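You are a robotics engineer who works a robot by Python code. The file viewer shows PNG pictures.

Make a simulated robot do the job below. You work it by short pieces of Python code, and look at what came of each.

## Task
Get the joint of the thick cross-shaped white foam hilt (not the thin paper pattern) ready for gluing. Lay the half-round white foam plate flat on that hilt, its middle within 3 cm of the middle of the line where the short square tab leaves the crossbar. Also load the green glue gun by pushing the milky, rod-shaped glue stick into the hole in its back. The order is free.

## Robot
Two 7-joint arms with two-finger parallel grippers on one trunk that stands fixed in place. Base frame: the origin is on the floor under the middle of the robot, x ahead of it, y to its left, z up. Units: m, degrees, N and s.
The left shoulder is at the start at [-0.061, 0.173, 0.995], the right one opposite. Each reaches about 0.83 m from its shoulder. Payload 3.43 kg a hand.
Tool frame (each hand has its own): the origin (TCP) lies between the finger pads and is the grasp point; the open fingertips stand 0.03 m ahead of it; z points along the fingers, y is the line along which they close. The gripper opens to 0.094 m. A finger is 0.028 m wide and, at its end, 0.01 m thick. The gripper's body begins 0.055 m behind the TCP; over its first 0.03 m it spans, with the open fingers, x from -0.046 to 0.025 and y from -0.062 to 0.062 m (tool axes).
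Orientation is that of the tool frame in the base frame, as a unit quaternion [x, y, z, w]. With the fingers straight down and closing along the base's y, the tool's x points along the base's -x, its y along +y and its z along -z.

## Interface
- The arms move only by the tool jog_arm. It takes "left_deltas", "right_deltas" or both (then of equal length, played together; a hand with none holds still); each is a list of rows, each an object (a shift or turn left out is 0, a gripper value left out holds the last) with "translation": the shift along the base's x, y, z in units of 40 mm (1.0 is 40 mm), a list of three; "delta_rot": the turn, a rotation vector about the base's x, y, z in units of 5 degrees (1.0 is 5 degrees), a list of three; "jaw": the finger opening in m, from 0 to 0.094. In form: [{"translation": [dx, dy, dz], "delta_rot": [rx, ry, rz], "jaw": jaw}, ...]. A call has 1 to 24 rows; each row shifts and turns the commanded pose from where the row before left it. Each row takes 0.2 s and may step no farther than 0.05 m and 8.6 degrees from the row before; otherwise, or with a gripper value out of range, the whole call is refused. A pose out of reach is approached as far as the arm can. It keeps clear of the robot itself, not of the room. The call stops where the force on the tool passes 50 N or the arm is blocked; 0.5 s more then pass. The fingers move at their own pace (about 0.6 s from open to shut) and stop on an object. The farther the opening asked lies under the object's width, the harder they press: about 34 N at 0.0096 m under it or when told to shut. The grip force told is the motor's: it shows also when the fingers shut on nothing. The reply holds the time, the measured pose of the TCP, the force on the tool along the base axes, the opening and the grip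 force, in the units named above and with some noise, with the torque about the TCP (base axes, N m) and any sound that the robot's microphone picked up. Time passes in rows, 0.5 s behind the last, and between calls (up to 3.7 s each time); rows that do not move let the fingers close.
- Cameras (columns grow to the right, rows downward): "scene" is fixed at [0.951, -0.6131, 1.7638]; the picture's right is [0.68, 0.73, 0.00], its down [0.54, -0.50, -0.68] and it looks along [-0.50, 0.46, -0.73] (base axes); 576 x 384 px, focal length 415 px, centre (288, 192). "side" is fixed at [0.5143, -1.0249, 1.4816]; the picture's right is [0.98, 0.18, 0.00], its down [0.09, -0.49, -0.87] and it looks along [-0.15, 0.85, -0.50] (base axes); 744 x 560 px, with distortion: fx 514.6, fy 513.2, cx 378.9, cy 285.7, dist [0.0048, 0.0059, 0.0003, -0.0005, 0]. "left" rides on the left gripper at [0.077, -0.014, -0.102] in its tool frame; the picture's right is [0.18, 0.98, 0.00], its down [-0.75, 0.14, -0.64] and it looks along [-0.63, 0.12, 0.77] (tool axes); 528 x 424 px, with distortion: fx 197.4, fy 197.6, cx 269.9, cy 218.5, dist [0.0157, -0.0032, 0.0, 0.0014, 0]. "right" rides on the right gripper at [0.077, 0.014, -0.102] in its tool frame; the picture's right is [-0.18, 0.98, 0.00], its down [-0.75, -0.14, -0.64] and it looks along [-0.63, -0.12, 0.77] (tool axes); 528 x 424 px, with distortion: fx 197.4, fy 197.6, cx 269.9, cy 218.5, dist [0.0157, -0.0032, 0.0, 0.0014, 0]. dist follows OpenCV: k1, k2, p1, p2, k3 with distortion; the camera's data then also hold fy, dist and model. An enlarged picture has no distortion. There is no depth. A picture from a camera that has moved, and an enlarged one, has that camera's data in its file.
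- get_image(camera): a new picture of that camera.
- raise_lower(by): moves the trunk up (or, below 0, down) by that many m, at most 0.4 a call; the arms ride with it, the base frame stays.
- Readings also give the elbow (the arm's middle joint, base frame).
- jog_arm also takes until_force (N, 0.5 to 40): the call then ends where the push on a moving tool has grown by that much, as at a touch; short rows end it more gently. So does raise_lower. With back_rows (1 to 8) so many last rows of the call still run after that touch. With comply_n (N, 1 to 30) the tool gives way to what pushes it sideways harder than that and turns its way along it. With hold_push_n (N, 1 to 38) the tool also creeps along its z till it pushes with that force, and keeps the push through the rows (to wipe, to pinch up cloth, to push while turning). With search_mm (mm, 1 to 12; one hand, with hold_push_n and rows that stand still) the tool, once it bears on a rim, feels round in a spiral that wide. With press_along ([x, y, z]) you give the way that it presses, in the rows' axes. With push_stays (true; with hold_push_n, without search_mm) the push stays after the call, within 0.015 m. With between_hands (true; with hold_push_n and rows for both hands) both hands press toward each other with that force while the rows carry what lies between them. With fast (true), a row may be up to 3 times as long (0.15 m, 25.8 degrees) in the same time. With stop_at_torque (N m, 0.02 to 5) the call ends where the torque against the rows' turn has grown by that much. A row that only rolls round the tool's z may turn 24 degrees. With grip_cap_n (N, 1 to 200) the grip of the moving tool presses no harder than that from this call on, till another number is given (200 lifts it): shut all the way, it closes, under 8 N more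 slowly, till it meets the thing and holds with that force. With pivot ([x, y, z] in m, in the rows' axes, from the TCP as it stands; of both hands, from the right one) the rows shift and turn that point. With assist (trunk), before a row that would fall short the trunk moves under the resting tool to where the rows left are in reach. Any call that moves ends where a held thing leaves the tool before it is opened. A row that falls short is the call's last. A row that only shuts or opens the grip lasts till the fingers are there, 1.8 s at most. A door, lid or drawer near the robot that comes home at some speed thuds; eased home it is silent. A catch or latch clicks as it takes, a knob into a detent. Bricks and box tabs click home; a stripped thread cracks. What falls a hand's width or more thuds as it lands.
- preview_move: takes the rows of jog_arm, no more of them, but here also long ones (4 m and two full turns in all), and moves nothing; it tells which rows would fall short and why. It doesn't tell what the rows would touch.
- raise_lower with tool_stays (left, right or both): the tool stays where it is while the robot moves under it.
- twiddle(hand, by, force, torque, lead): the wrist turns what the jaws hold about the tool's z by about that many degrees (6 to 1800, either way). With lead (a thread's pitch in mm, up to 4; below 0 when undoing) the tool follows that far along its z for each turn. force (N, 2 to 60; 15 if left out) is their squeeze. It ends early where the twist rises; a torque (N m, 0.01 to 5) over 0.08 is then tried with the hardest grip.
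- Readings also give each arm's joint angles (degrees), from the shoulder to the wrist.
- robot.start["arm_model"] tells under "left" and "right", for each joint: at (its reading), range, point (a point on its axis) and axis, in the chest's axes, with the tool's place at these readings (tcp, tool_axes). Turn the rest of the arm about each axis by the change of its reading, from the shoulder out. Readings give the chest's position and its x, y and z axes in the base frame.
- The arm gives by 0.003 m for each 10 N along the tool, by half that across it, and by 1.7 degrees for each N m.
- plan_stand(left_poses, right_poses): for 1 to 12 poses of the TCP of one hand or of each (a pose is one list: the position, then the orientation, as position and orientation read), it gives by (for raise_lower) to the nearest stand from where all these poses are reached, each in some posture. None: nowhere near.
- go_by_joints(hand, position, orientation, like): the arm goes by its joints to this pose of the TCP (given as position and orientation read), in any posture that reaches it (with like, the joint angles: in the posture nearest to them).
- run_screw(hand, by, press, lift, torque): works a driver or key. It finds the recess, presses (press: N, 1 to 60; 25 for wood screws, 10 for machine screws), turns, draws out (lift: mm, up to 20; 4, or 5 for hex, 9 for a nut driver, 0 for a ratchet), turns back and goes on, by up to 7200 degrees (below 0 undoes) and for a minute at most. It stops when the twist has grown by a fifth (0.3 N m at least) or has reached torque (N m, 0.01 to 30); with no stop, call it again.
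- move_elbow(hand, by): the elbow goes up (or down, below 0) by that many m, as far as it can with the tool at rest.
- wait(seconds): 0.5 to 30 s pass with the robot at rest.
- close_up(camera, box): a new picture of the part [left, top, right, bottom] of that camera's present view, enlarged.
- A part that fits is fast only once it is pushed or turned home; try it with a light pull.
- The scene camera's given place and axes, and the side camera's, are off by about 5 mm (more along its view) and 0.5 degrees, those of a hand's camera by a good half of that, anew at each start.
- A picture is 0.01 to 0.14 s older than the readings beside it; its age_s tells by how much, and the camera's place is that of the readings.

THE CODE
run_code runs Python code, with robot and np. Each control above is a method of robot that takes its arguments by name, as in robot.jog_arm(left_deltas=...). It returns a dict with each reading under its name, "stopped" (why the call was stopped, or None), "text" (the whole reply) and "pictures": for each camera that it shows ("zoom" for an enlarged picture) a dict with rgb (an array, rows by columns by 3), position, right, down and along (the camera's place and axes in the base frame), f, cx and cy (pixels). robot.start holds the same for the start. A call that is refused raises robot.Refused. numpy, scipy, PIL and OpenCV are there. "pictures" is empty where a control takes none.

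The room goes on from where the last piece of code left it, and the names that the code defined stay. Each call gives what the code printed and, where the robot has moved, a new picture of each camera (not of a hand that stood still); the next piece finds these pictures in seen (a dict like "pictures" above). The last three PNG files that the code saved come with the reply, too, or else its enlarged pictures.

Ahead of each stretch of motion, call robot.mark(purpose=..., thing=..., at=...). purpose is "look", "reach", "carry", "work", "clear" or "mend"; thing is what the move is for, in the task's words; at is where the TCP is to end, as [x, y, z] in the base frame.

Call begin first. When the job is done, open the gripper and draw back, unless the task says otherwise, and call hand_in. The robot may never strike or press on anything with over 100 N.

Request:
begin()

```text
The code runs in /workdir/runs/start0.
time: 0.0
left_position: [0.2888, 0.0691, 1.2089]
left_orientation: [0.0, 1.0, 0.0, 0.0]
left_force: [0.7, -0.2, -0.3]
left_wrist_torque: [0.01, -0.01, 0.01]
left_opening: 0.094
left_finger_force: 0.2
left_joint angles: [-41.1, 11.4, 1.6, 67.0, -21.9, 107.7, 35.5]
left_elbow: [0.0602, 0.2183, 1.2923]
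right_position: [0.1227, -0.375, 1.2094]
right_orientation: [0.001, 1.0, 0.001, 0.0]
right_force: [-0.5, 0.4, 0.1]
right_wrist_torque: [-0.01, -0.03, 0.01]
right_opening: 0.094
right_finger_force: 0.0
right_joint angles: [48.8, -28.3, 11.3, 86.4, -4.9, 102.1, -41.3]
right_elbow: [-0.0897, -0.1832, 1.318]
trunk travel left (down, up): [-0.272, 0.063]
chest position: [-0.0909, 0.0007, 0.9995]
chest axes: [[0.9888, -0.0002, -0.1494], [0.0002, 1.0, 0.0], [0.1494, 0.0, 0.9888]]
at 0 s; pictures: scene, right, left, side
```

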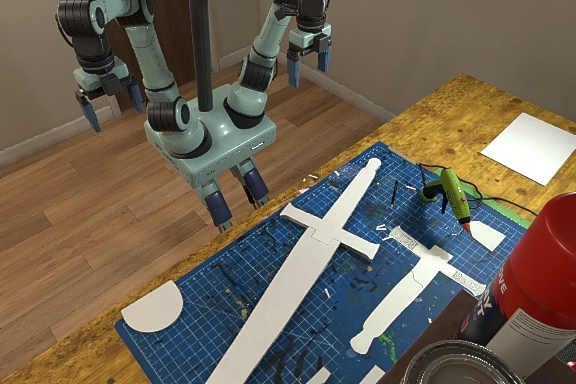

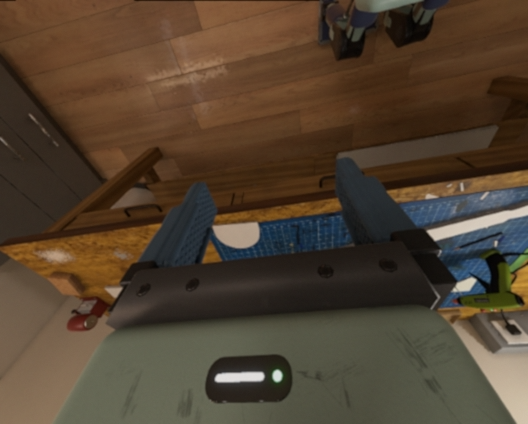

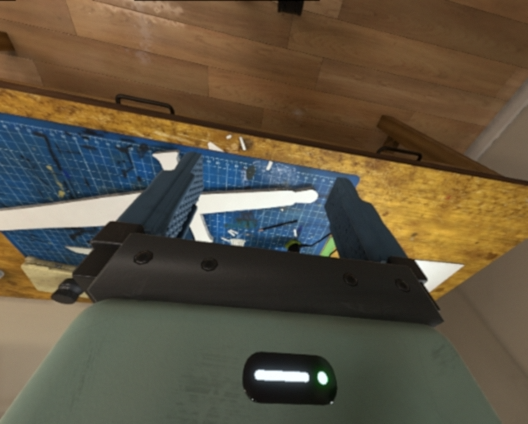

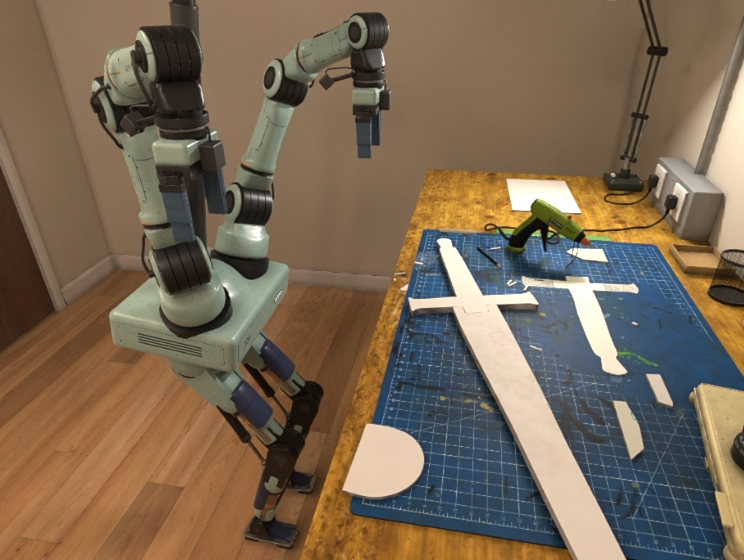

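```python
from PIL import Image
import cv2
print(robot.start.keys())
for k,v in robot.start['pictures'].items():
    print(k,{a:(b if a!='rgb' else b.shape) for a,b in v.items()})
def save(p,name):
    Image.fromarray(np.asarray(p['rgb']).astype(np.uint8)).save(name)
r=robot.close_up(camera='scene',box=[370,140,510,260]);print(r['text']);z1=r['pictures']['zoom'];save(z1,'z1.png')
r=robot.close_up(camera='side',box=[460,180,640,315]);z2=r['pictures']['zoom'];save(z2,'z2.png')
print({a:(b if a!='rgb' else b.shape) for a,b in z2.items()})
print(robot.start['arm_model'])
```

```text
dict_keys(['stopped', 'text', 'time', 'left_position', 'left_orientation', 'left_force', 'left_wrist_torque', 'left_opening', 'left_finger_force', 'left_joint angles', 'left_elbow', 'right_position', 'right_orientation', 'right_force', 'right_wrist_torque', 'right_opening', 'right_finger_force', 'right_joint angles', 'right_elbow', 'trunk travel left (down, up)', 'chest position', 'chest axes', 'pictures', 'arm_model'])
scene {'position': array([ 0.951 , -0.6131,  1.7638]), 'right': array([0.6829, 0.7305, 0.    ]), 'down': array([ 0.5367, -0.5017, -0.6784]), 'along': array([-0.4956,  0.4632, -0.7347]), 'f': 414.8, 'cx': 288.0, 'cy': 192.0, 'age_s': 0.021, 'rgb': (384, 576, 3)}
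right {'position': array([ 0.0436, -0.3614,  1.311 ]), 'right': array([ 0.184 ,  0.983 , -0.0011]), 'down': array([ 0.7539, -0.1404,  0.6418]), 'along': array([ 0.6308, -0.1189, -0.7668]), 'f': 197.4, 'cx': 269.9, 'cy': 218.5, 'fy': 197.6, 'dist': array([ 0.0157, -0.0032,  0.    ,  0.0014,  0.    ]), 'model': 'radial', 'age_s': 0.046, 'rgb': (424, 528, 3)}
left {'position': array([0.2116, 0.0563, 1.3109]), 'right': array([-1.835e-01,  9.830e-01, -1.000e-04]), 'down': array([0.7549, 0.141 , 0.6405]), 'along': array([ 0.6296,  0.1174, -0.7679]), 'f': 197.4, 'cx': 269.9, 'cy': 218.5, 'fy': 197.6, 'dist': array([ 0.0157, -0.0032,  0.    ,  0.0014,  0.    ]), 'model': 'radial', 'age_s': 0.03, 'rgb': (424, 528, 3)}
side {'position': array([ 0.5143, -1.0249,  1.4816]), 'right': array([0.9845, 0.1752, 0.    ]), 'down': array([ 0.0874, -0.4914, -0.8665]), 'along': array([-0.1518,  0.8531, -0.4991]), 'f': 514.6, 'cx': 378.9, 'cy': 285.7, 'fy': 513.2, 'dist': array([ 0.0048,  0.0059,  0.0003, -0.0005,  0.    ]), 'model': 'radial', 'age_s': 0.03, 'rgb': (560, 744, 3)}
3.20 times; it has an f, cx and cy of its own
{'position': array([ 0.5143, -1.0249,  1.4816]), 'right': array([0.9845, 0.1752, 0.    ]), 'down': array([ 0.0874, -0.4914, -0.8665]), 'along': array([-0.1518,  0.8531, -0.4991]), 'f': 2129.4, 'cx': -335.7, 'cy': 440.5, 'age_s': 0.03, 'rgb': (564, 744, 3)}
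{'left': {'at': [-41.06, 11.4, 1.59, 66.96, -21.91, 107.69, 35.48], 'range': [[-129.0, 129.0], [-84.0, 118.0], [-147.0, 147.0], [2.0, 147.0], [-164.0, 164.0], [-115.0, 115.0], [-172.0, 172.0]], 'point': [[0.03, 0.1192, -0.1485], [0.03, 0.1734, 0.0], [0.0444, 0.1942, 0.0934], [0.1036, 0.2179, 0.3127], [0.1672, 0.1819, 0.3834], [0.3132, 0.07, 0.4677], [0.3237, 0.0699, 0.3985]], 'axis': [[0.0, 0.3429, 0.9394], [0.6568, 0.7083, -0.2586], [-0.1491, -0.2141, -0.9654], [0.6771, 0.6894, -0.2575], [-0.7215, 0.553, -0.4167], [0.5741, 0.8142, 0.0864], [-0.1495, 0.0004, 0.9888]], 'slides': [False, False, False, False, False, False, False], 'tcp': [0.3439, 0.0699, 0.265], 'tool_axes': [[-0.9888, 0.0002, -0.1495], [0.0002, 1.0, -0.0004], [0.1495, -0.0004, -0.9888]]}, 'right': {'at': [48.79, -28.31, 11.32, 86.38, -4.91, 102.14, -41.26], 'range': [[-129.0, 129.0], [-84.0, 118.0], [-147.0, 147.0], [2.0, 147.0], [-164.0, 164.0], [-115.0, 115.0], [-172.0, 172.0]], 'point': [[0.03, -0.1192, -0.1485], [0.03, -0.1734, 0.0], [-0.0002, -0.1702, 0.0918], [-0.0453, -0.1857, 0.3153], [0.0082, -0.2445, 0.3786], [0.1489, -0.3749, 0.4429], [0.1594, -0.375, 0.3737]], 'axis': [[0.0, 0.3429, -0.9394], [0.7523, 0.6189, 0.2259], [-0.3125, 0.0333, 0.9494], [0.6239, 0.7608, 0.1786], [0.6952, -0.6447, 0.3179], [0.6521, 0.7517, 0.0983], [0.1494, -0.0003, -0.9888]], 'slides': [False, False, False, False, False, False, False], 'tcp': [0.1795, -0.375, 0.2402], 'tool_axes': [[-0.9888, 0.0001, -0.1494], [0.0001, 1.0, -0.0002], [0.1494, -0.0003, -0.9888]]}}
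at 0 s; pictures: z1.png, z2.png
```

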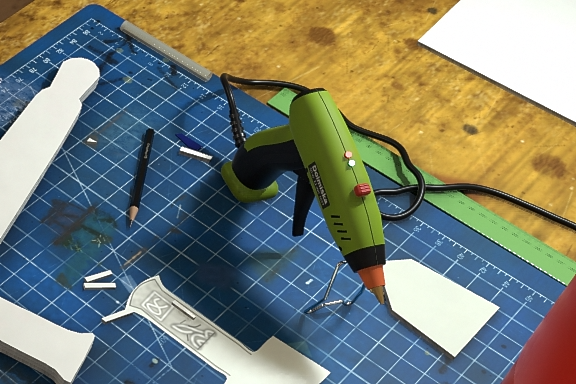

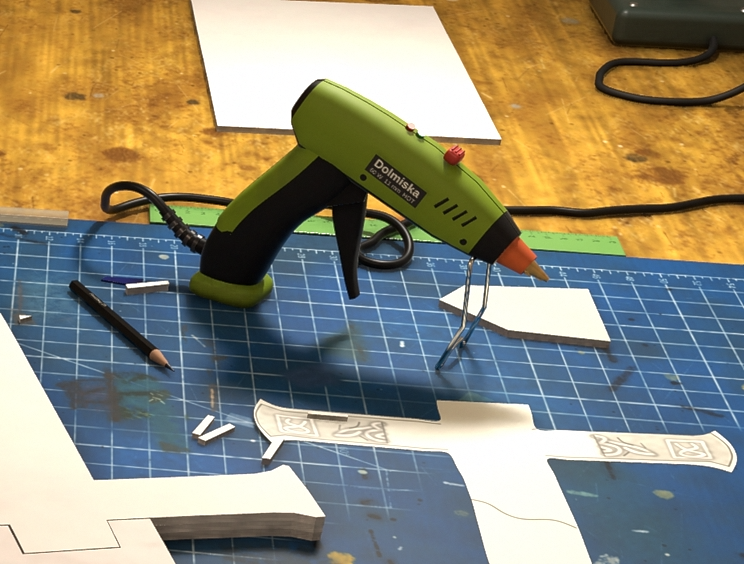

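```python
def zoom(cam,box,name=None):
    r=robot.close_up(camera=cam,box=[int(b) for b in box]);z=r['pictures']['zoom']
    if name: save(z,name)
    return z
st_sc=zoom('scene',[385,132,445,172],'a.png')
st_si=zoom('side',[425,205,505,265],'b.png')
hi_si=zoom('side',[400,230,550,343],'c.png')
```

```text
at 0 s; pictures: a.png, b.png, c.png
```

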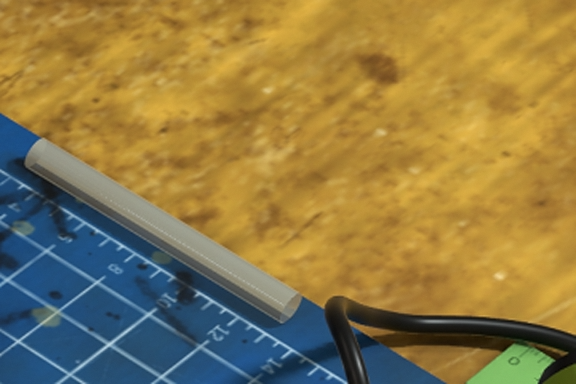

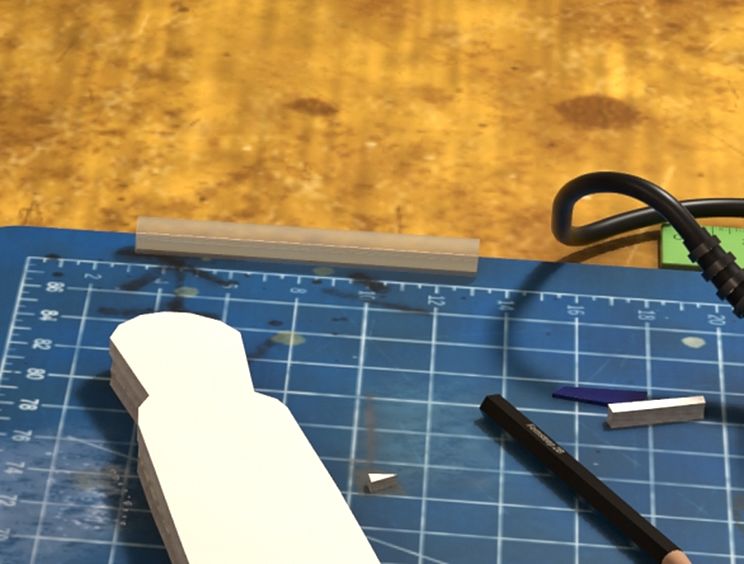

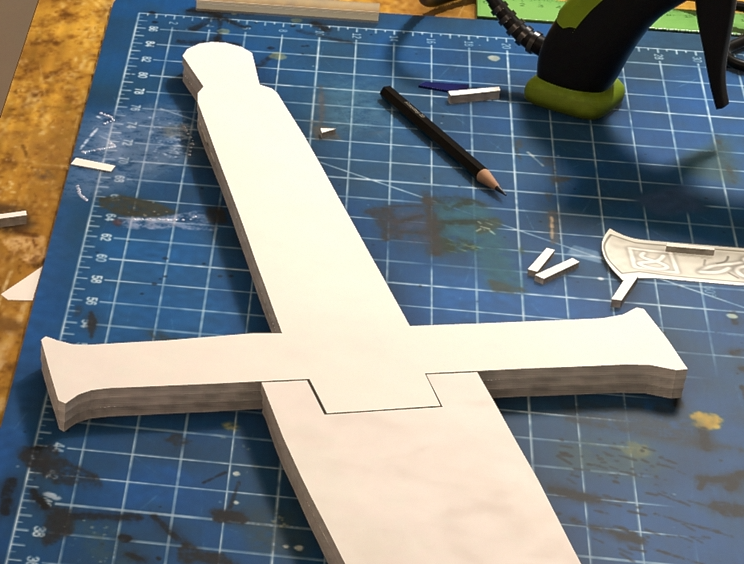

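```python
pl_sc=zoom('scene',[105,270,210,340],'a.png')
pl_si=zoom('side',[320,410,453,510],'b.png')
hi_sc=zoom('scene',[270,190,390,270],'c.png')
```

```text
at 0 s; pictures: a.png, b.png, c.png
```

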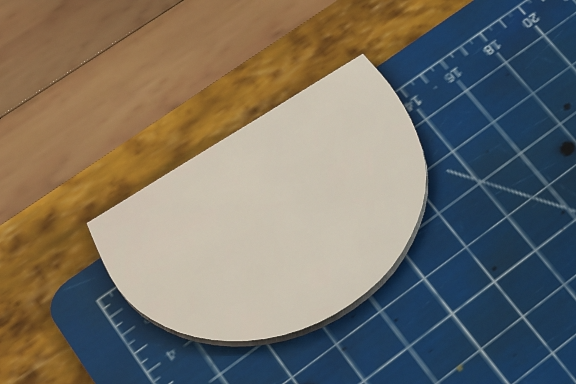

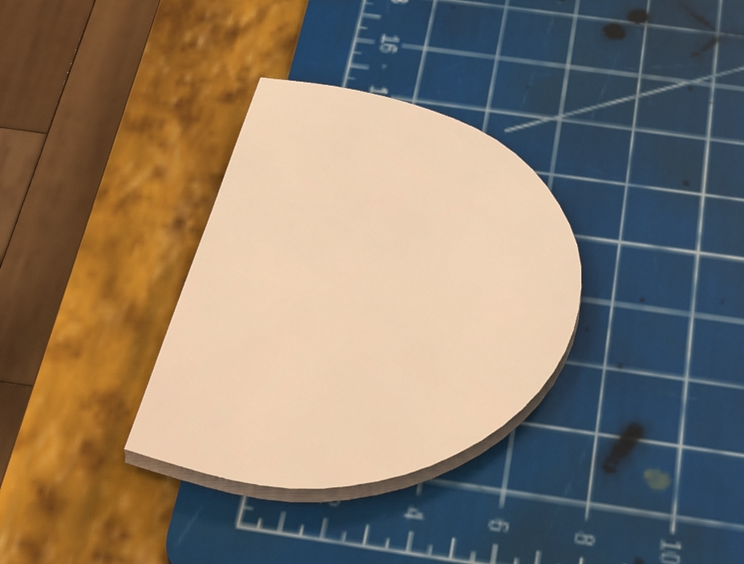

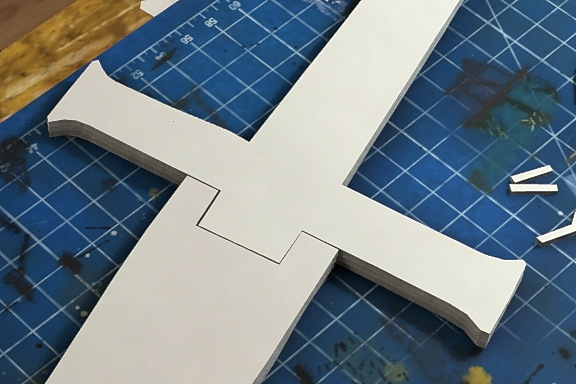

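```python
def ray(p,u,v):
    fy=p.get('fy',p['f'])
    if 'dist' in p:
        K=np.array([[p['f'],0,p['cx']],[0,fy,p['cy']],[0,0,1]])
        x,y=cv2.undistortPoints(np.array([[[u,v]]],float),K,np.array(p['dist'],float))[0,0]
    else:
        x=(u-p['cx'])/p['f'];y=(v-p['cy'])/fy
    d=np.array(p['along'])+x*np.array(p['right'])+y*np.array(p['down'])
    return np.array(p['position'],float),d/np.linalg.norm(d)
def proj(p,X):
    X=np.atleast_2d(X)-np.array(p['position'])
    c=np.stack([X@p['right'],X@p['down'],X@p['along']],1)
    x=c[:,0]/c[:,2];y=c[:,1]/c[:,2]
    if 'dist' in p:
        k1,k2,p1,p2,k3=p['dist'];r2=x*x+y*y;s=1+k1*r2+k2*r2**2+k3*r2**3
        x,y=x*s+2*p1*x*y+p2*(r2+2*x*x),y*s+p1*(r2+2*y*y)+2*p2*x*y
    return np.stack([p['f']*x+p['cx'],p.get('fy',p['f'])*y+p['cy']],1)
def tri(*obs):
    A=np.zeros((3,3));b=np.zeros(3);rs=[]
    for p,u,v in obs:
        o,d=ray(p,u,v);M=np.eye(3)-np.outer(d,d);A+=M;b+=M@o;rs.append((o,M))
    X=np.linalg.solve(A,b)
    return X,[round(float(np.linalg.norm(M@(X-o)))*1000,1) for o,M in rs]
def onz(p,u,v,z):
    o,d=ray(p,u,v);return o+d*(z-o[2])/d[2]
np.set_printoptions(precision=4,suppress=True)
T={
'plate c1':((pl_sc,87,223),(pl_si,125,450)),
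'plate c2':((pl_sc,363,54),(pl_si,261,78)),
'mat grid corner':((pl_sc,96,299),(pl_si,238,526)),
'tab L root':((hi_sc,220,190),(hi_si,309,380)),
'tab L tip':((hi_sc,197,226),(hi_si,326,414)),
'tab R tip':((hi_sc,279,263),(hi_si,441,406)),
'tab R root':((hi_sc,303,231),(hi_si,426,374)),
'bar L far':((hi_sc,97,60),(hi_si,42,338)),
'bar R far':((hi_sc,525,262),(hi_si,643,308)),
'bar R near':((hi_sc,489,334),(hi_si,686,370)),
'bar R near bot':((hi_sc,484,348),(hi_si,682,397)),
'stick L':((st_sc,37,154),(st_si,137,234)),
'stick R':((st_sc,290,308),(st_si,479,256)),
'nozzle':((z1,383,303),(z2,547,279)),
'red':((z1,364,189),(z2,455,153)),
'pencil':((z1,130,227),(z2,173,371)),
'trigger':((z1,298,235),(z2,354,297)),
}
for k,v in T.items(): print(k,*tri(*v))
```

```text
plate c1 [ 0.3879 -0.5904  0.9149] [1.0, 1.0]
plate c2 [ 0.3958 -0.4671  0.9133] [0.8, 0.8]
mat grid corner [ 0.4174 -0.6033  0.9114] [1.0, 1.0]
tab L root [ 0.5262 -0.1188  0.9207] [0.0, 0.0]
tab L tip [ 0.5342 -0.1444  0.9209] [0.4, 0.4]
tab R tip [ 0.5798 -0.1304  0.921 ] [0.4, 0.4]
tab R root [ 0.574  -0.1059  0.9204] [0.5, 0.5]
bar L far [ 0.4136 -0.1026  0.9192] [0.0, 0.0]
bar R far [ 0.6661 -0.0375  0.9217] [0.6, 0.6]
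bar R near [ 0.6805 -0.0842  0.9202] [1.0, 1.0]
bar R near bot [ 0.6804 -0.0851  0.9078] [0.7, 0.7]
stick L [0.4519 0.282  0.9101] [1.3, 1.3]
stick R [0.5512 0.2797 0.9118] [1.3, 1.3]
nozzle [0.8101 0.1107 0.9694] [1.6, 1.6]
red [0.7551 0.1425 1.0274] [1.6, 1.6]
pencil [0.6128 0.0808 0.9094] [1.0, 1.0]
trigger [0.7183 0.1616 0.926 ] [1.5, 1.5]
at 0 s; pictures: none, as the robot has not moved
```

```python
def outline(p,z,thr):
    im=np.asarray(p['rgb']).astype(int)
    m=((im[...,2]>thr)&(im[...,0]>thr+20)).astype(np.uint8)
    m=cv2.morphologyEx(m,cv2.MORPH_OPEN,np.ones((5,5),np.uint8))
    cs,_=cv2.findContours(m,cv2.RETR_EXTERNAL,cv2.CHAIN_APPROX_NONE)
    c=max(cs,key=cv2.contourArea)[:,0]
    return np.array([onz(p,u,v,z) for u,v in c])
for p in (pl_sc,pl_si):
    P=outline(p,0.913,140)
    print(cv2.minAreaRect((P[:,:2]*1000).astype(np.float32)))
    M=cv2.moments((P[:,:2]*1000).astype(np.float32));print(M['m10']/M['m00'],M['m01']/M['m00'])
    w=[np.ptp(P[:,0]*np.cos(a)+P[:,1]*np.sin(a)) for a in np.radians(np.arange(-90,90,1))]
    print(min(w),np.argmin(w)-90,max(w))
print('edge',onz(pl_si,160,0,0.905),onz(pl_si,0,490,0.905),onz(pl_sc,0,226,.905),onz(pl_sc,338,0,.905))
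print('mat edge',onz(pl_si,307,0,0.908),onz(pl_si,170,520,0.908))
print(onz(pl_si,125,450,0.913),onz(pl_si,126,462,0.908))
S=robot.start['pictures']
Image.fromarray(S['side']['rgb']).resize((1488,1120),Image.LANCZOS).save('a.png')
Image.fromarray(S['scene']['rgb']).resize((1440,960),Image.LANCZOS).save('b.png')
zr=zoom('right',[190,190,290,270],'c.png')
```

```text
((438.2597351074219, -532.0933837890625), (127.50518798828125, 97.41021728515625), 85.8199234008789)
432.73913933603353 -530.9675935408787
0.09753654839096748 -4 0.13389080103380951
((440.10772705078125, -531.732421875), (126.37340545654297, 96.4678726196289), 86.18368530273438)
434.57754775018105 -530.660857478758
0.09661734010259204 -4 0.13278330076959227
edge [ 0.3608 -0.4351  0.905 ] [ 0.3604 -0.5996  0.905 ] [ 0.3573 -0.6161  0.905 ] [ 0.3589 -0.4586  0.905 ]
mat edge [ 0.4023 -0.431   0.908 ] [ 0.4019 -0.6028  0.908 ]
[ 0.3883 -0.5898  0.913 ] [ 0.3883 -0.5892  0.908 ]
at 0 s; pictures: a.png, b.png, c.png
```

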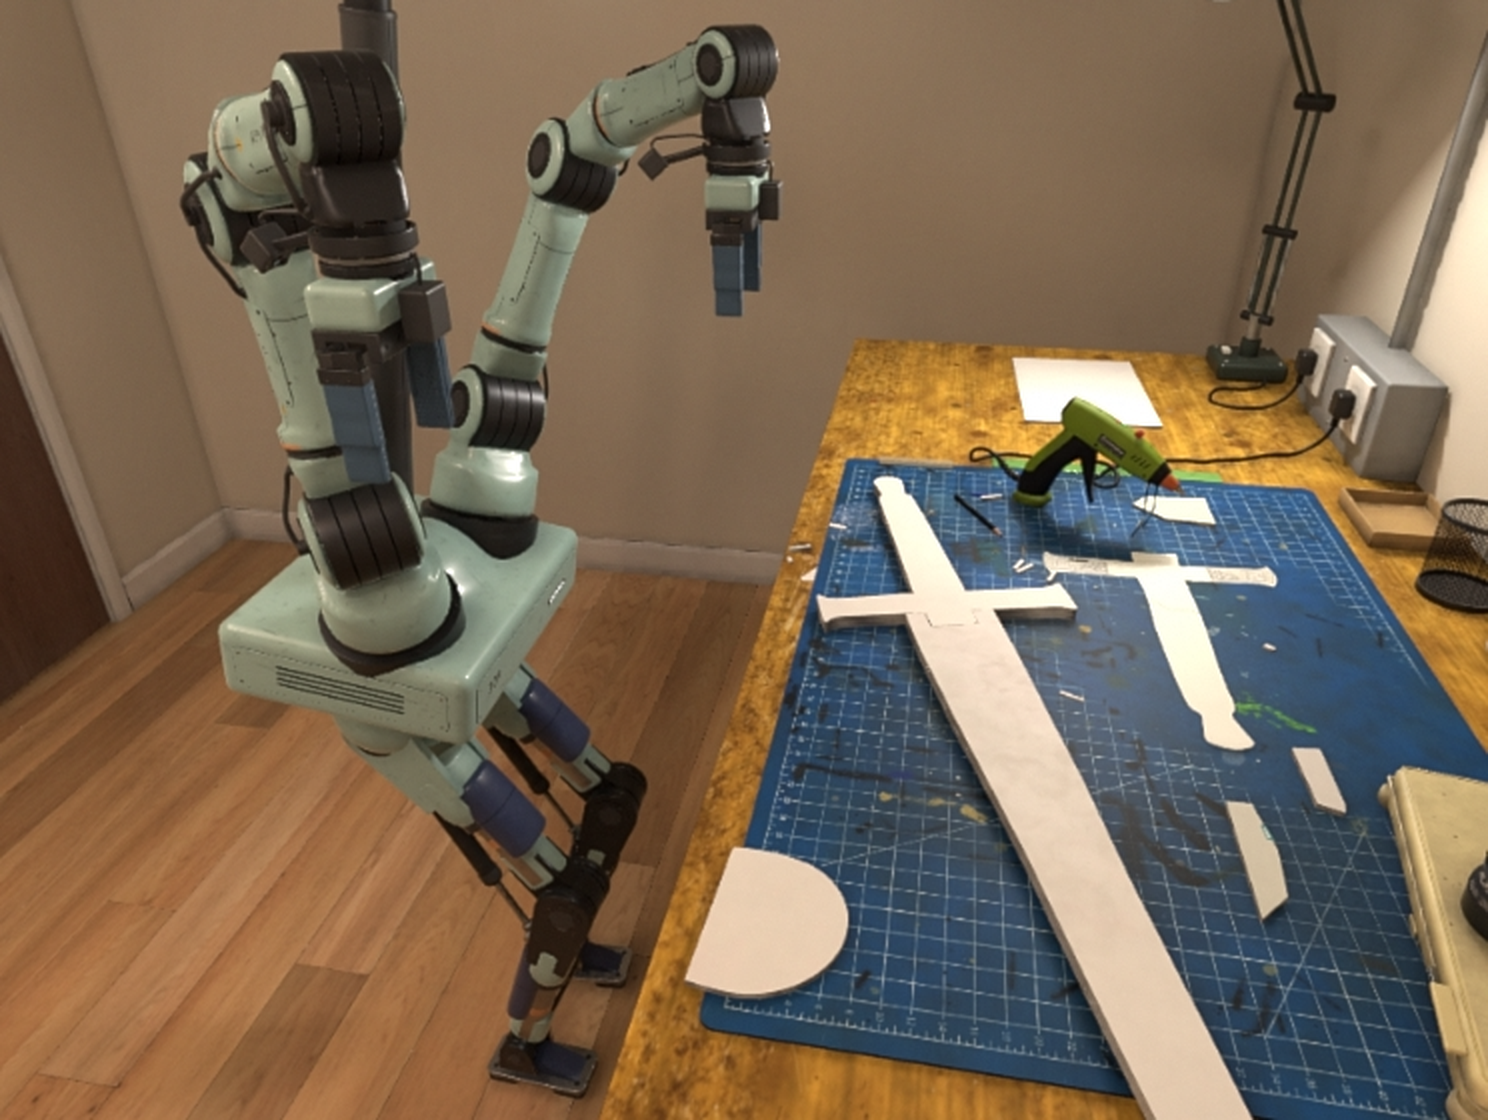

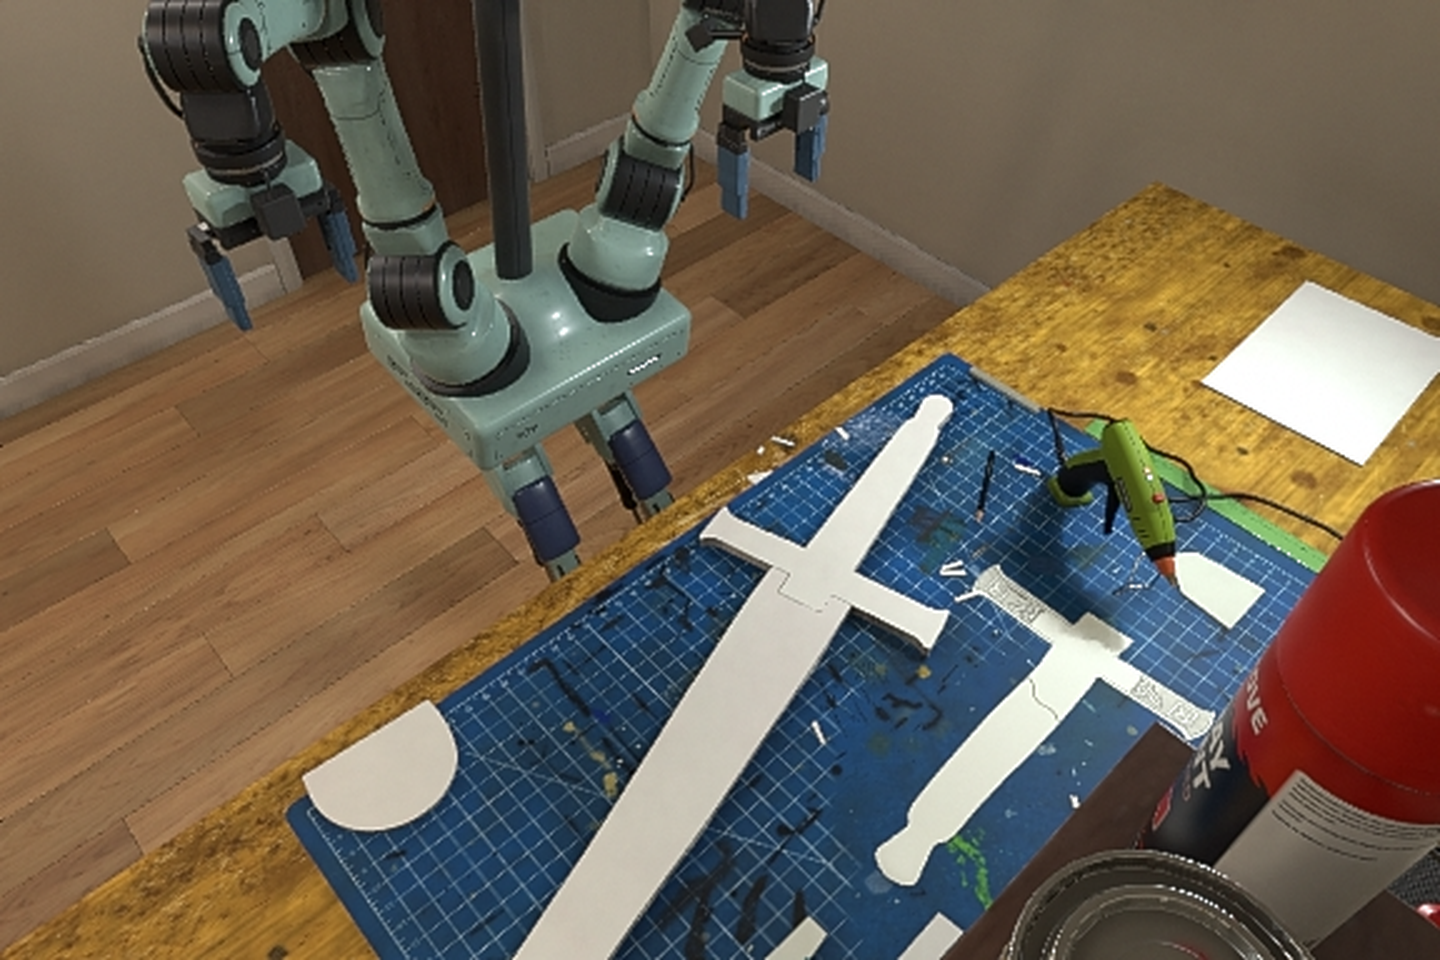

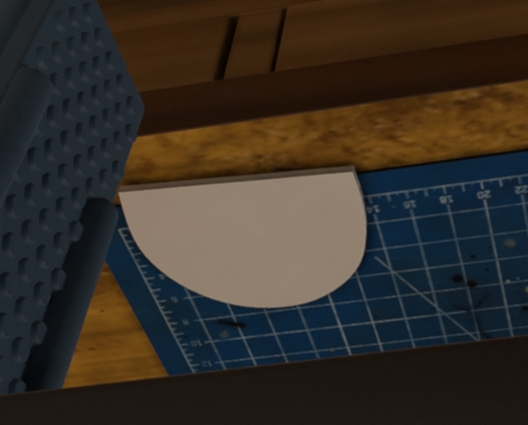

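```python
from scipy.spatial.transform import Rotation as Rot
from scipy.optimize import least_squares
from scipy import ndimage as ndi
def matpt(m,g):
    g=np.atleast_2d(g);c,s=np.cos(m[3]),np.sin(m[3])
    return np.stack([m[0]+c*g[:,0]-s*g[:,1],m[1]+s*g[:,0]+c*g[:,1],np.full(len(g),m[2])],1)
def ortho(p,xr,yr,z,res=0.0005):
    xs=np.arange(xr[1],xr[0],-res);ys=np.arange(yr[1],yr[0],-res)
    X,Y=np.meshgrid(xs,ys,indexing='ij')
    uv=proj(p,np.stack([X.ravel(),Y.ravel(),np.full(X.size,z)],1)).astype(np.float32)
    return cv2.remap(np.asarray(p['rgb']).astype(np.uint8),uv[:,0].reshape(X.shape),uv[:,1].reshape(X.shape),cv2.INTER_LINEAR)
print(onz(pl_si,238,526,0.906),onz(pl_sc,96,299,0.906),onz(zr,119,228,0.906))
print(onz(st_si,29,257,0.906),onz(st_si,433,314,0.906))
Z={'scene':[zoom('scene',[x,y,x+120,y+80]) for x,y in [(110,300),(170,250),(230,210),(290,170),(350,140),(250,300),(330,260),(370,200),(430,200),(350,300)]],
   'side':[zoom('side',[x,y,x+160,y+120]) for x,y in [(340,420),(480,440),(580,430),(370,320),(520,320),(584,320),(400,220),(530,230)]],
   'left':[zoom('left',[x,y,x+100,y+80]) for x,y in [(0,110),(70,130),(190,150),(250,170),(200,185)]],
   'right':[zoom('right',[x,y,x+100,y+80]) for x,y in [(200,200),(265,195),(410,180)]]}
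o=[ortho(S[k],(0.35,1.0),(-0.65,0.33),0.906,0.001) for k in S]
Image.fromarray(np.vstack([np.hstack(o[:2]),np.hstack(o[2:])])).save('a.png')
save(Z['left'][3],'b.png');save(zoom('right',[448,240,528,320]),'c.png')
```

```text
[ 0.4173 -0.6001  0.906 ] [ 0.4131 -0.6027  0.906 ] [ 0.3995 -0.5946  0.906 ]
[0.4205 0.2713 0.906 ] [0.5382 0.2517 0.906 ]
at 0 s; pictures: a.png, b.png, c.png
```

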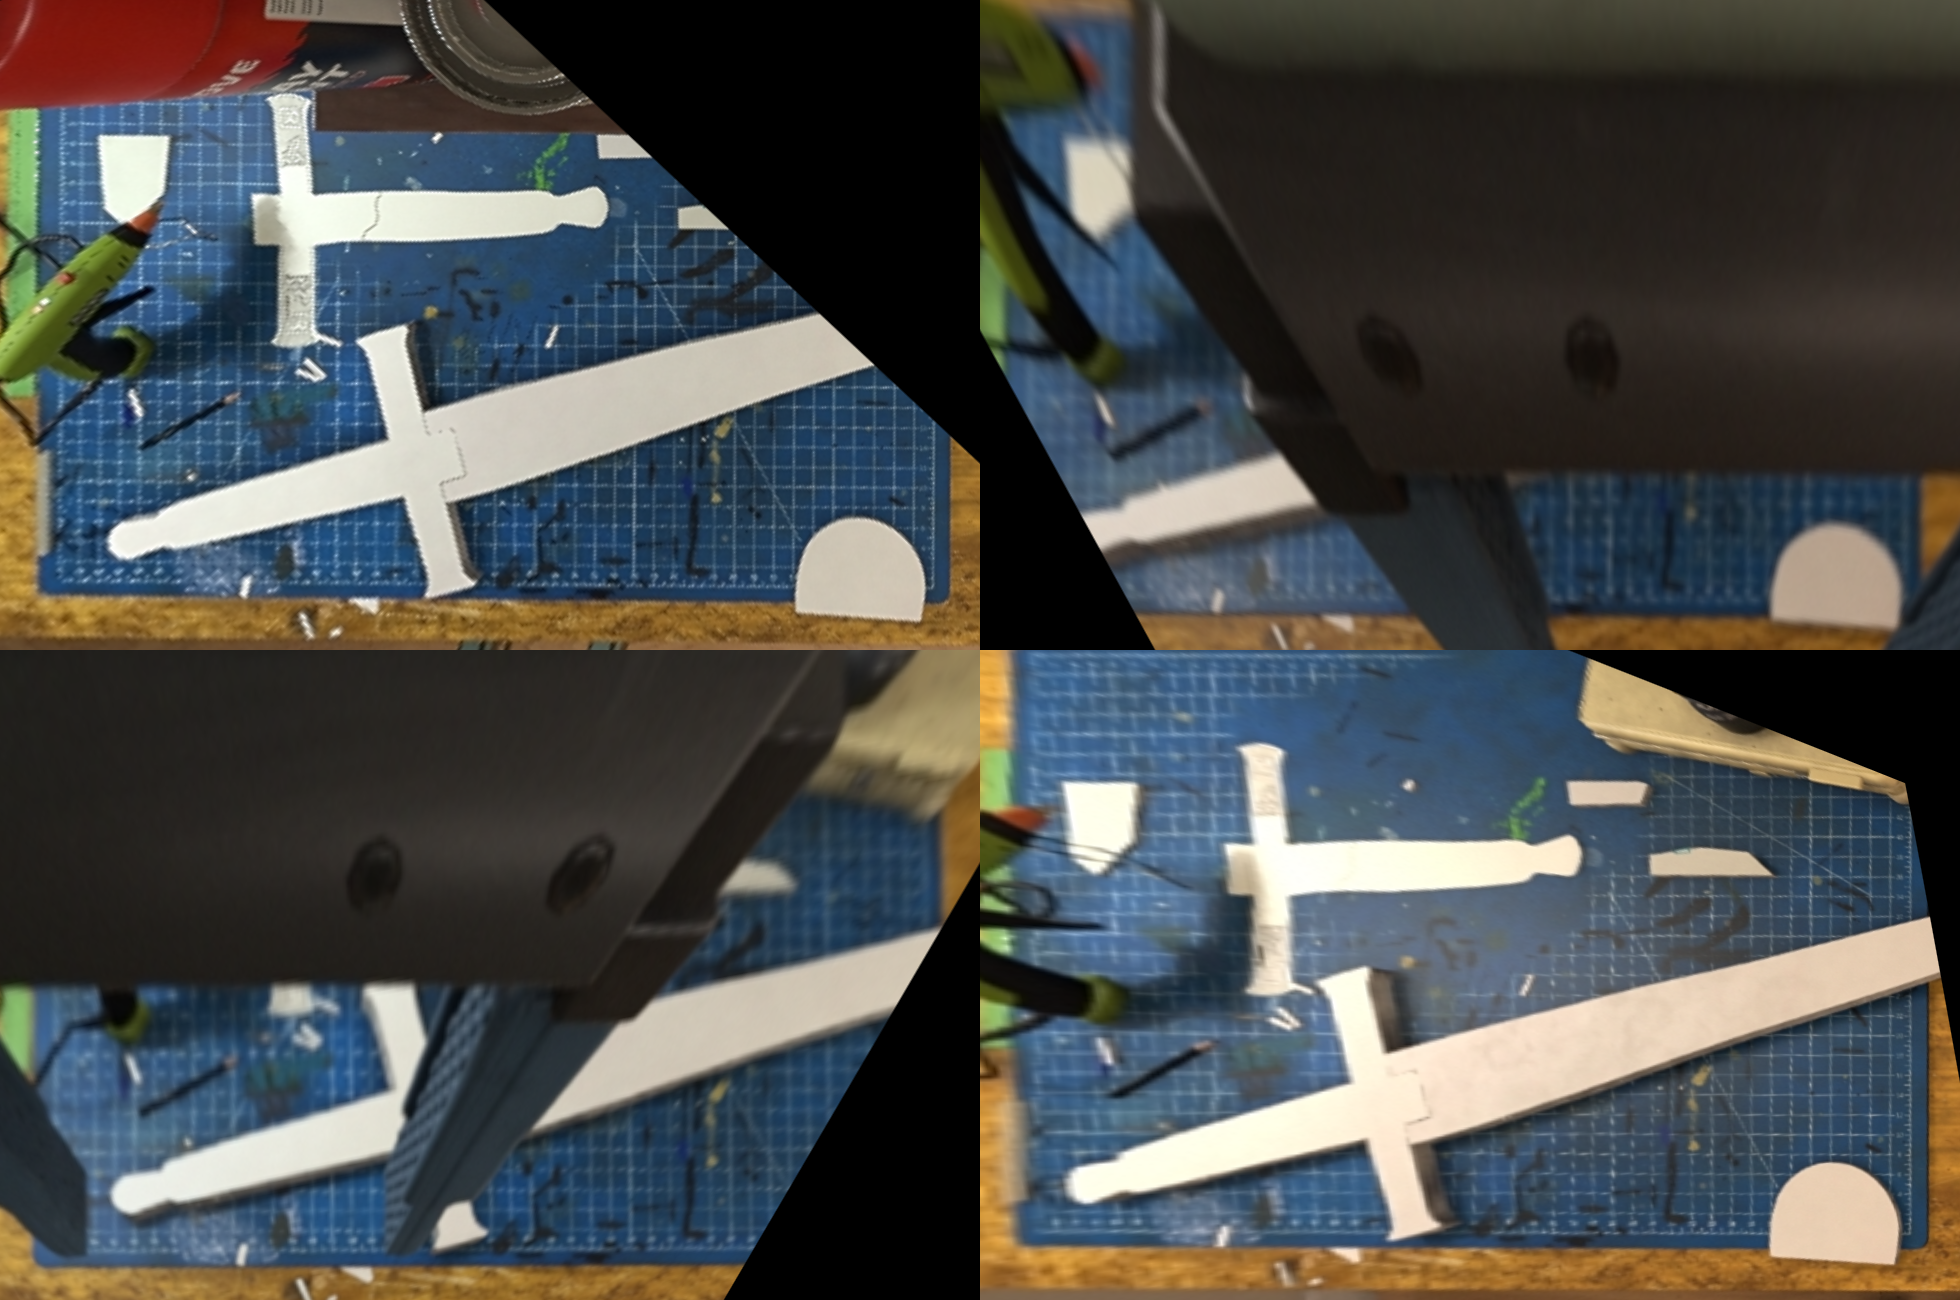

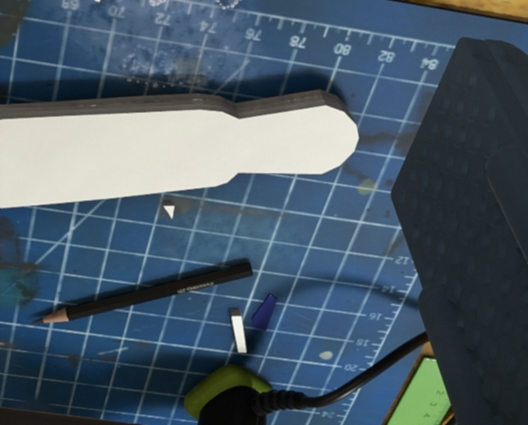

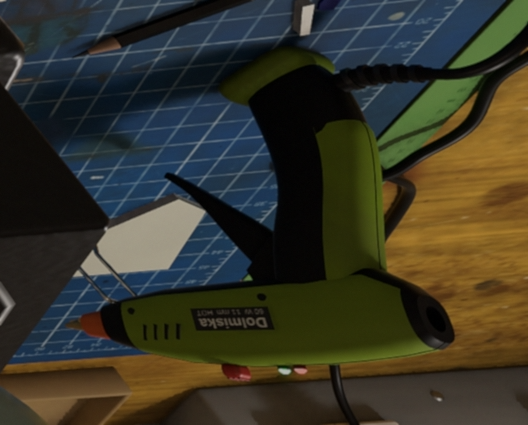

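```python
gun_r=zoom('right',[448,240,528,320])
def corr(p,d):
    # d: shift (camera axes), rotation (camera axes)
    q=dict(p);R=np.stack([p['right'],p['down'],p['along']],1)
    U,_,Vt=np.linalg.svd(R);R=U@Vt
    q['position']=np.array(p['position'])+R@d[:3]
    R2=R@Rot.from_rotvec(d[3:6]).as_matrix()
    q['right'],q['down'],q['along']=R2.T
    return q
res=0.0002
def crosses(p,m,search=0.008,thr=0.55,off=(0,0)):
    im=np.asarray(p['rgb']).astype(np.float32);H,W=im.shape[:2]
    h=int(0.007/res);n=h+int(search/res)
    t=np.arange(-h,h+1)*res;g1=np.exp(-t**2/(2*0.0006**2));tm=np.maximum(g1[:,None],g1[None,:]).astype(np.float32)
    a=np.arange(-n,n+1)*res;A,B=np.meshgrid(a,a,indexing='ij')
    G=np.array([(i*.02,j*.02) for i in range(1,28) for j in range(1,43)])
    P3=matpt(m,G+off);ok=((P3-p['position'])@p['along'])>0.02
    uv=proj(p,P3);ok&=(uv[:,0]>8)&(uv[:,0]<W-8)&(uv[:,1]>8)&(uv[:,1]<H-8)
    out=[]
    for g in G[ok]:
        q=proj(p,matpt(m,np.stack([A.ravel()+g[0]+off[0],B.ravel()+g[1]+off[1]],1))).astype(np.float32)
        pa=cv2.remap(im,q[:,0].reshape(A.shape),q[:,1].reshape(A.shape),cv2.INTER_LINEAR)
        c=cv2.matchTemplate(np.ascontiguousarray(pa[...,0]+pa[...,1]),tm,cv2.TM_CCOEFF_NORMED)
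        i,j=np.unravel_index(c.argmax(),c.shape)
        if c[i,j]<thr or i in(0,c.shape[0]-1) or j in (0,c.shape[1]-1):continue
        sub=pa[i:i+2*h+1,j:j+2*h+1]
        if (sub[...,2]>sub[...,0]+8).mean()<0.95:continue
        gg=g+off+np.array([i-(n-h),j-(n-h)])*res
        out.append([*g,*proj(p,matpt(m,gg))[0],*(gg-g)])
    return np.array(out).reshape(-1,6)
m0=np.array([0.416,-0.600,0.906,0.0])
offs={'scene':(0,0),'side':(0.002,0),'left':(-0.008,-0.004),'right':(-0.017,0.004)}
C={}
for k in Z:
    C[k]=[]
    for p in Z[k]:
        c=crosses(p,m0,0.009,off=offs[k]);C[k].append(c)
        print(k,len(c),np.median(c[:,:2],0) if len(c) else '',np.median(c[:,4:],0) if len(c) else '',c[:,4:].std(0) if len(c) else '')
print(onz(Z['left'][3],28,323,0.909),onz(gun_r,73,56,0.909),onz(z1,130,227,.909),onz(z2,173,371,.909))
```

```text
scene 54 [0.12 0.1 ] [-0.0018 -0.0034] [0.0004 0.0013]
scene 73 [0.08 0.24] [-0.0006 -0.0036] [0.0014 0.0033]
scene 63 [0.08 0.36] [ 0.0004 -0.0044] [0.0023 0.0027]
scene 74 [0.14 0.62] [ 0.0026 -0.0072] [0.0035 0.0033]
scene 36 [0.14 0.72] [ 0.0032 -0.008 ] [0.0028 0.0045]
scene 41 [0.3  0.28] [-0.0008 -0.0052] [0.0028 0.0029]
scene 5 [0.24 0.44] [ 0.0006 -0.006 ] [0.0002 0.0045]
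scene 57 [0.3  0.68] [ 0.002  -0.0072] [0.0032 0.0048]
scene 29 [0.4  0.76] [0.002  0.0012] [0.002  0.0039]
scene 0   
side 42 [0.12 0.1 ] [ 0.0002 -0.0008] [0.0016 0.0018]
side 39 [0.28 0.08] [-0.0008 -0.0008] [0.0027 0.0004]
side 59 [0.38 0.1 ] [-0.002  -0.0006] [0.0027 0.0005]
side 71 [0.08 0.26] [ 0.0012 -0.0024] [0.0014 0.003 ]
side 45 [0.32 0.28] [-0.0008 -0.0022] [0.0027 0.0015]
side 28 [0.38 0.24] [-0.0013 -0.0016] [0.0043 0.0017]
side 145 [0.18 0.7 ] [ 0.002  -0.0056] [0.0017 0.0031]
side 117 [0.42 0.74] [ 0.0004 -0.0046] [0.001  0.0031]
left 53 [0.08 0.22] [-0.0144  0.0004] [0.0004 0.0032]
left 44 [0.06 0.34] [-0.0148  0.0002] [0.002  0.0022]
left 28 [0.05 0.62] [-0.0156 -0.0012] [0.0039 0.0005]
left 32 [0.12 0.75] [-0.0092 -0.0024] [0.0069 0.0017]
left 27 [0.22 0.7 ] [-0.0054 -0.0018] [0.0047 0.0021]
right 42 [0.08 0.14] [-0.0165  0.003 ] [0.0016 0.0017]
right 55 [0.06 0.26] [-0.0152  0.0018] [0.0016 0.0016]
right 58 [0.14 0.72] [-0.0123  0.0012] [0.0037 0.0022]
[0.593  0.0859 0.909 ] [0.5974 0.0896 0.909 ] [0.6137 0.0802 0.909 ] [0.6122 0.083  0.909 ]
at 0 s; pictures: 038_zoom.png
```

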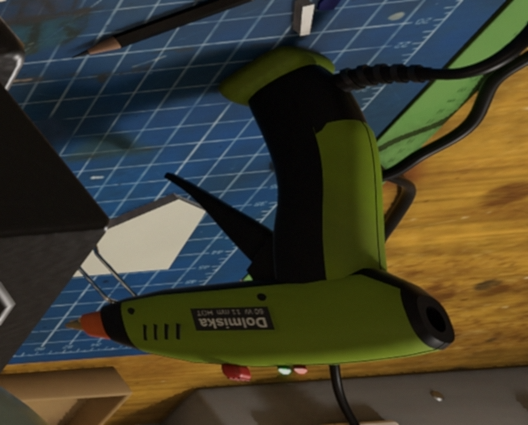

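```python
offs={'scene':(0.001,-0.005),'side':(0.001,-0.003),'left':(-0.016,-0.001),'right':(-0.015,0.002)}
C={k:[crosses(p,m0,0.005,off=offs[k]) for p in Z[k]] for k in Z}
cams=['scene','side','left','right']
sig={'scene':np.array([.004,.004,.007,*np.radians([.4,.4,.4])]),'left':np.array([.0025,.0025,.004,*np.radians([.3,.3,.3])])}
sig['side']=sig['scene'];sig['right']=sig['left']
EXTRA=[]
def resid(x,detail=False):
    m=x[:4];r=[];det={}
    for i,k in enumerate(cams):
        d=x[4+6*i:10+6*i];r.append(d/sig[k]);e=[]
        for p,c in zip(Z[k],C[k]):
            if len(c)==0:continue
            q=corr(p,d);X=matpt(m,c[:,:2]);dist=np.linalg.norm(X-q['position'],axis=1)[:,None]
            e.append(((proj(q,X)-c[:,2:4])/p['f']*dist).ravel())
        e=np.concatenate(e);det[k]=np.median(abs(e))*1000
        e=e/0.0005;r.append(e/(1+e*e)**0.35)
    for f in EXTRA:r.append(f(x))
    return det if detail else np.concatenate(r)
sol=least_squares(resid,np.r_[m0,np.zeros(24)],x_scale=0.003)
x=sol.x;print(x[:4],resid(x,True));print(np.sqrt(np.diag(np.linalg.inv(sol.jac.T@sol.jac)))[:4])
D={k:x[4+6*i:10+6*i] for i,k in enumerate(cams)}
for k in D:print(k,D[k][:3]*1000,np.degrees(D[k][3:]))
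f1=zoom('side',[150,170,270,260],'a.png');f2=zoom('side',[320,90,420,165],'b.png');f3=zoom('scene',[265,30,355,90],'c.png')
```

```text
[ 0.4087 -0.6001  0.9029  0.0021] {'scene': np.float64(0.0996231273175431), 'side': np.float64(0.07615806308417089), 'left': np.float64(0.09930222172414792), 'right': np.float64(0.08417536281548565)}
[0.0018 0.0016 0.0019 0.0022]
scene [-2.4502 -1.4765  3.8406] [ 0.2462 -0.0768 -0.5203]
side [-2.7771 -0.9882 -4.6512] [ 0.0059 -0.4207  0.0621]
left [-0.1999  0.9623  3.0407] [-0.4351  0.0705  0.0994]
right [0.7022 0.2504 1.6714] [-0.3501 -0.2286 -0.326 ]
at 0 s; pictures: a.png, b.png, c.png
```

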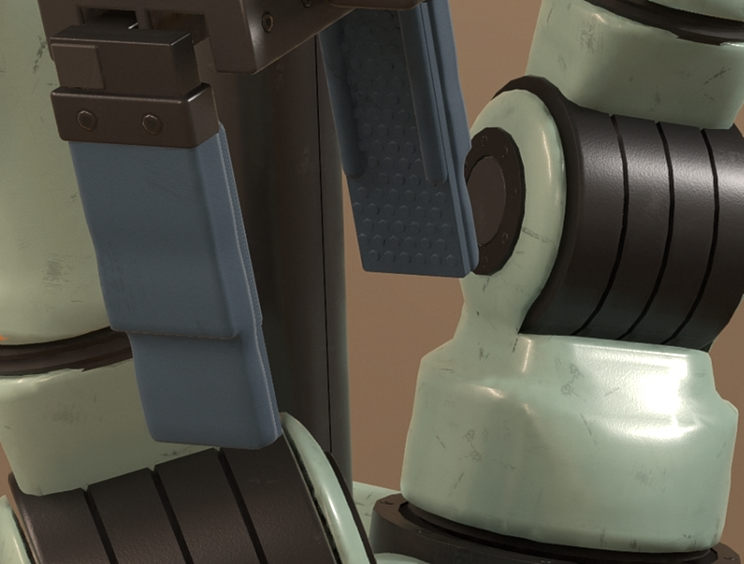

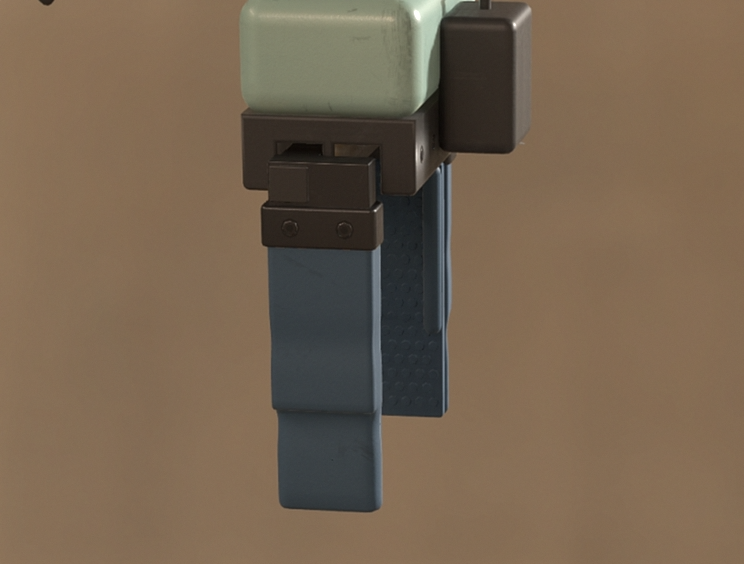

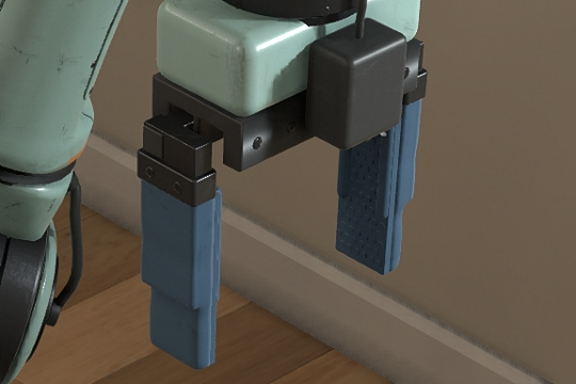

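```python
def cc(p,k): return corr(p,D[k])
def pose(r,h): return np.array(r[h+'_position'],float),Rot.from_quat(r[h+'_orientation'])
def draw(p,lines,name,scale=1,col=(255,0,0)):
    im=cv2.resize(np.asarray(p['rgb']).astype(np.uint8),None,fx=scale,fy=scale,interpolation=cv2.INTER_CUBIC)
    for L in lines:
        uv=(proj(p,np.array(L))+0.5)*scale-0.5
        if len(uv)==1: cv2.drawMarker(im,tuple(int(round(a)) for a in uv[0]),col,cv2.MARKER_CROSS,9,1)
        else: cv2.polylines(im,[np.round(uv*16).astype(np.int32)],False,col,1,cv2.LINE_AA,4)
    Image.fromarray(im).save(name)
def tips(r,h):
    P,R=pose(r,h);o=r[h+'_opening']/2
    return [P+R.apply(np.array([[-.014,s*o,.03],[.014,s*o,.03],[.014,s*(o+.01),.03],[-.014,s*(o+.01),.03],[-.014,s*o,.03]])) for s in(1,-1)]
draw(cc(f1,'side'),tips(robot.start,'right'),'a.png');draw(cc(f2,'side'),tips(robot.start,'left'),'b.png');draw(cc(f3,'scene'),tips(robot.start,'left'),'c.png',1.5)
for k,(a,b) in T.items(): print(k,*tri((cc(a[0],'scene'),*a[1:]),(cc(b[0],'side'),*b[1:])))
```

```text
plate c1 [ 0.3788 -0.5876  0.9071] [0.1, 0.1]
plate c2 [ 0.3865 -0.4635  0.9071] [0.0, 0.0]
mat grid corner [ 0.4088 -0.6004  0.9034] [0.3, 0.3]
tab L root [ 0.5161 -0.1128  0.917 ] [0.3, 0.3]
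tab L tip [ 0.5244 -0.1385  0.9171] [0.2, 0.2]
tab R tip [ 0.5703 -0.1241  0.9171] [0.1, 0.1]
tab R root [ 0.5642 -0.0995  0.9166] [0.0, 0.0]
bar L far [ 0.4024 -0.0972  0.9157] [0.2, 0.2]
bar R far [ 0.6565 -0.03    0.918 ] [0.3, 0.3]
bar R near [ 0.6714 -0.0769  0.9163] [0.2, 0.2]
bar R near bot [ 0.6713 -0.0776  0.9036] [0.2, 0.2]
stick L [0.4382 0.2908 0.9075] [0.3, 0.3]
stick R [0.5382 0.2893 0.9088] [0.1, 0.1]
nozzle [0.8007 0.1201 0.9661] [0.1, 0.1]
red [0.7451 0.1507 1.0253] [0.1, 0.1]
pencil [0.6019 0.089  0.9058] [0.1, 0.1]
trigger [0.7077 0.1713 0.9224] [0.1, 0.1]
at 0 s; pictures: a.png, b.png, c.png
```

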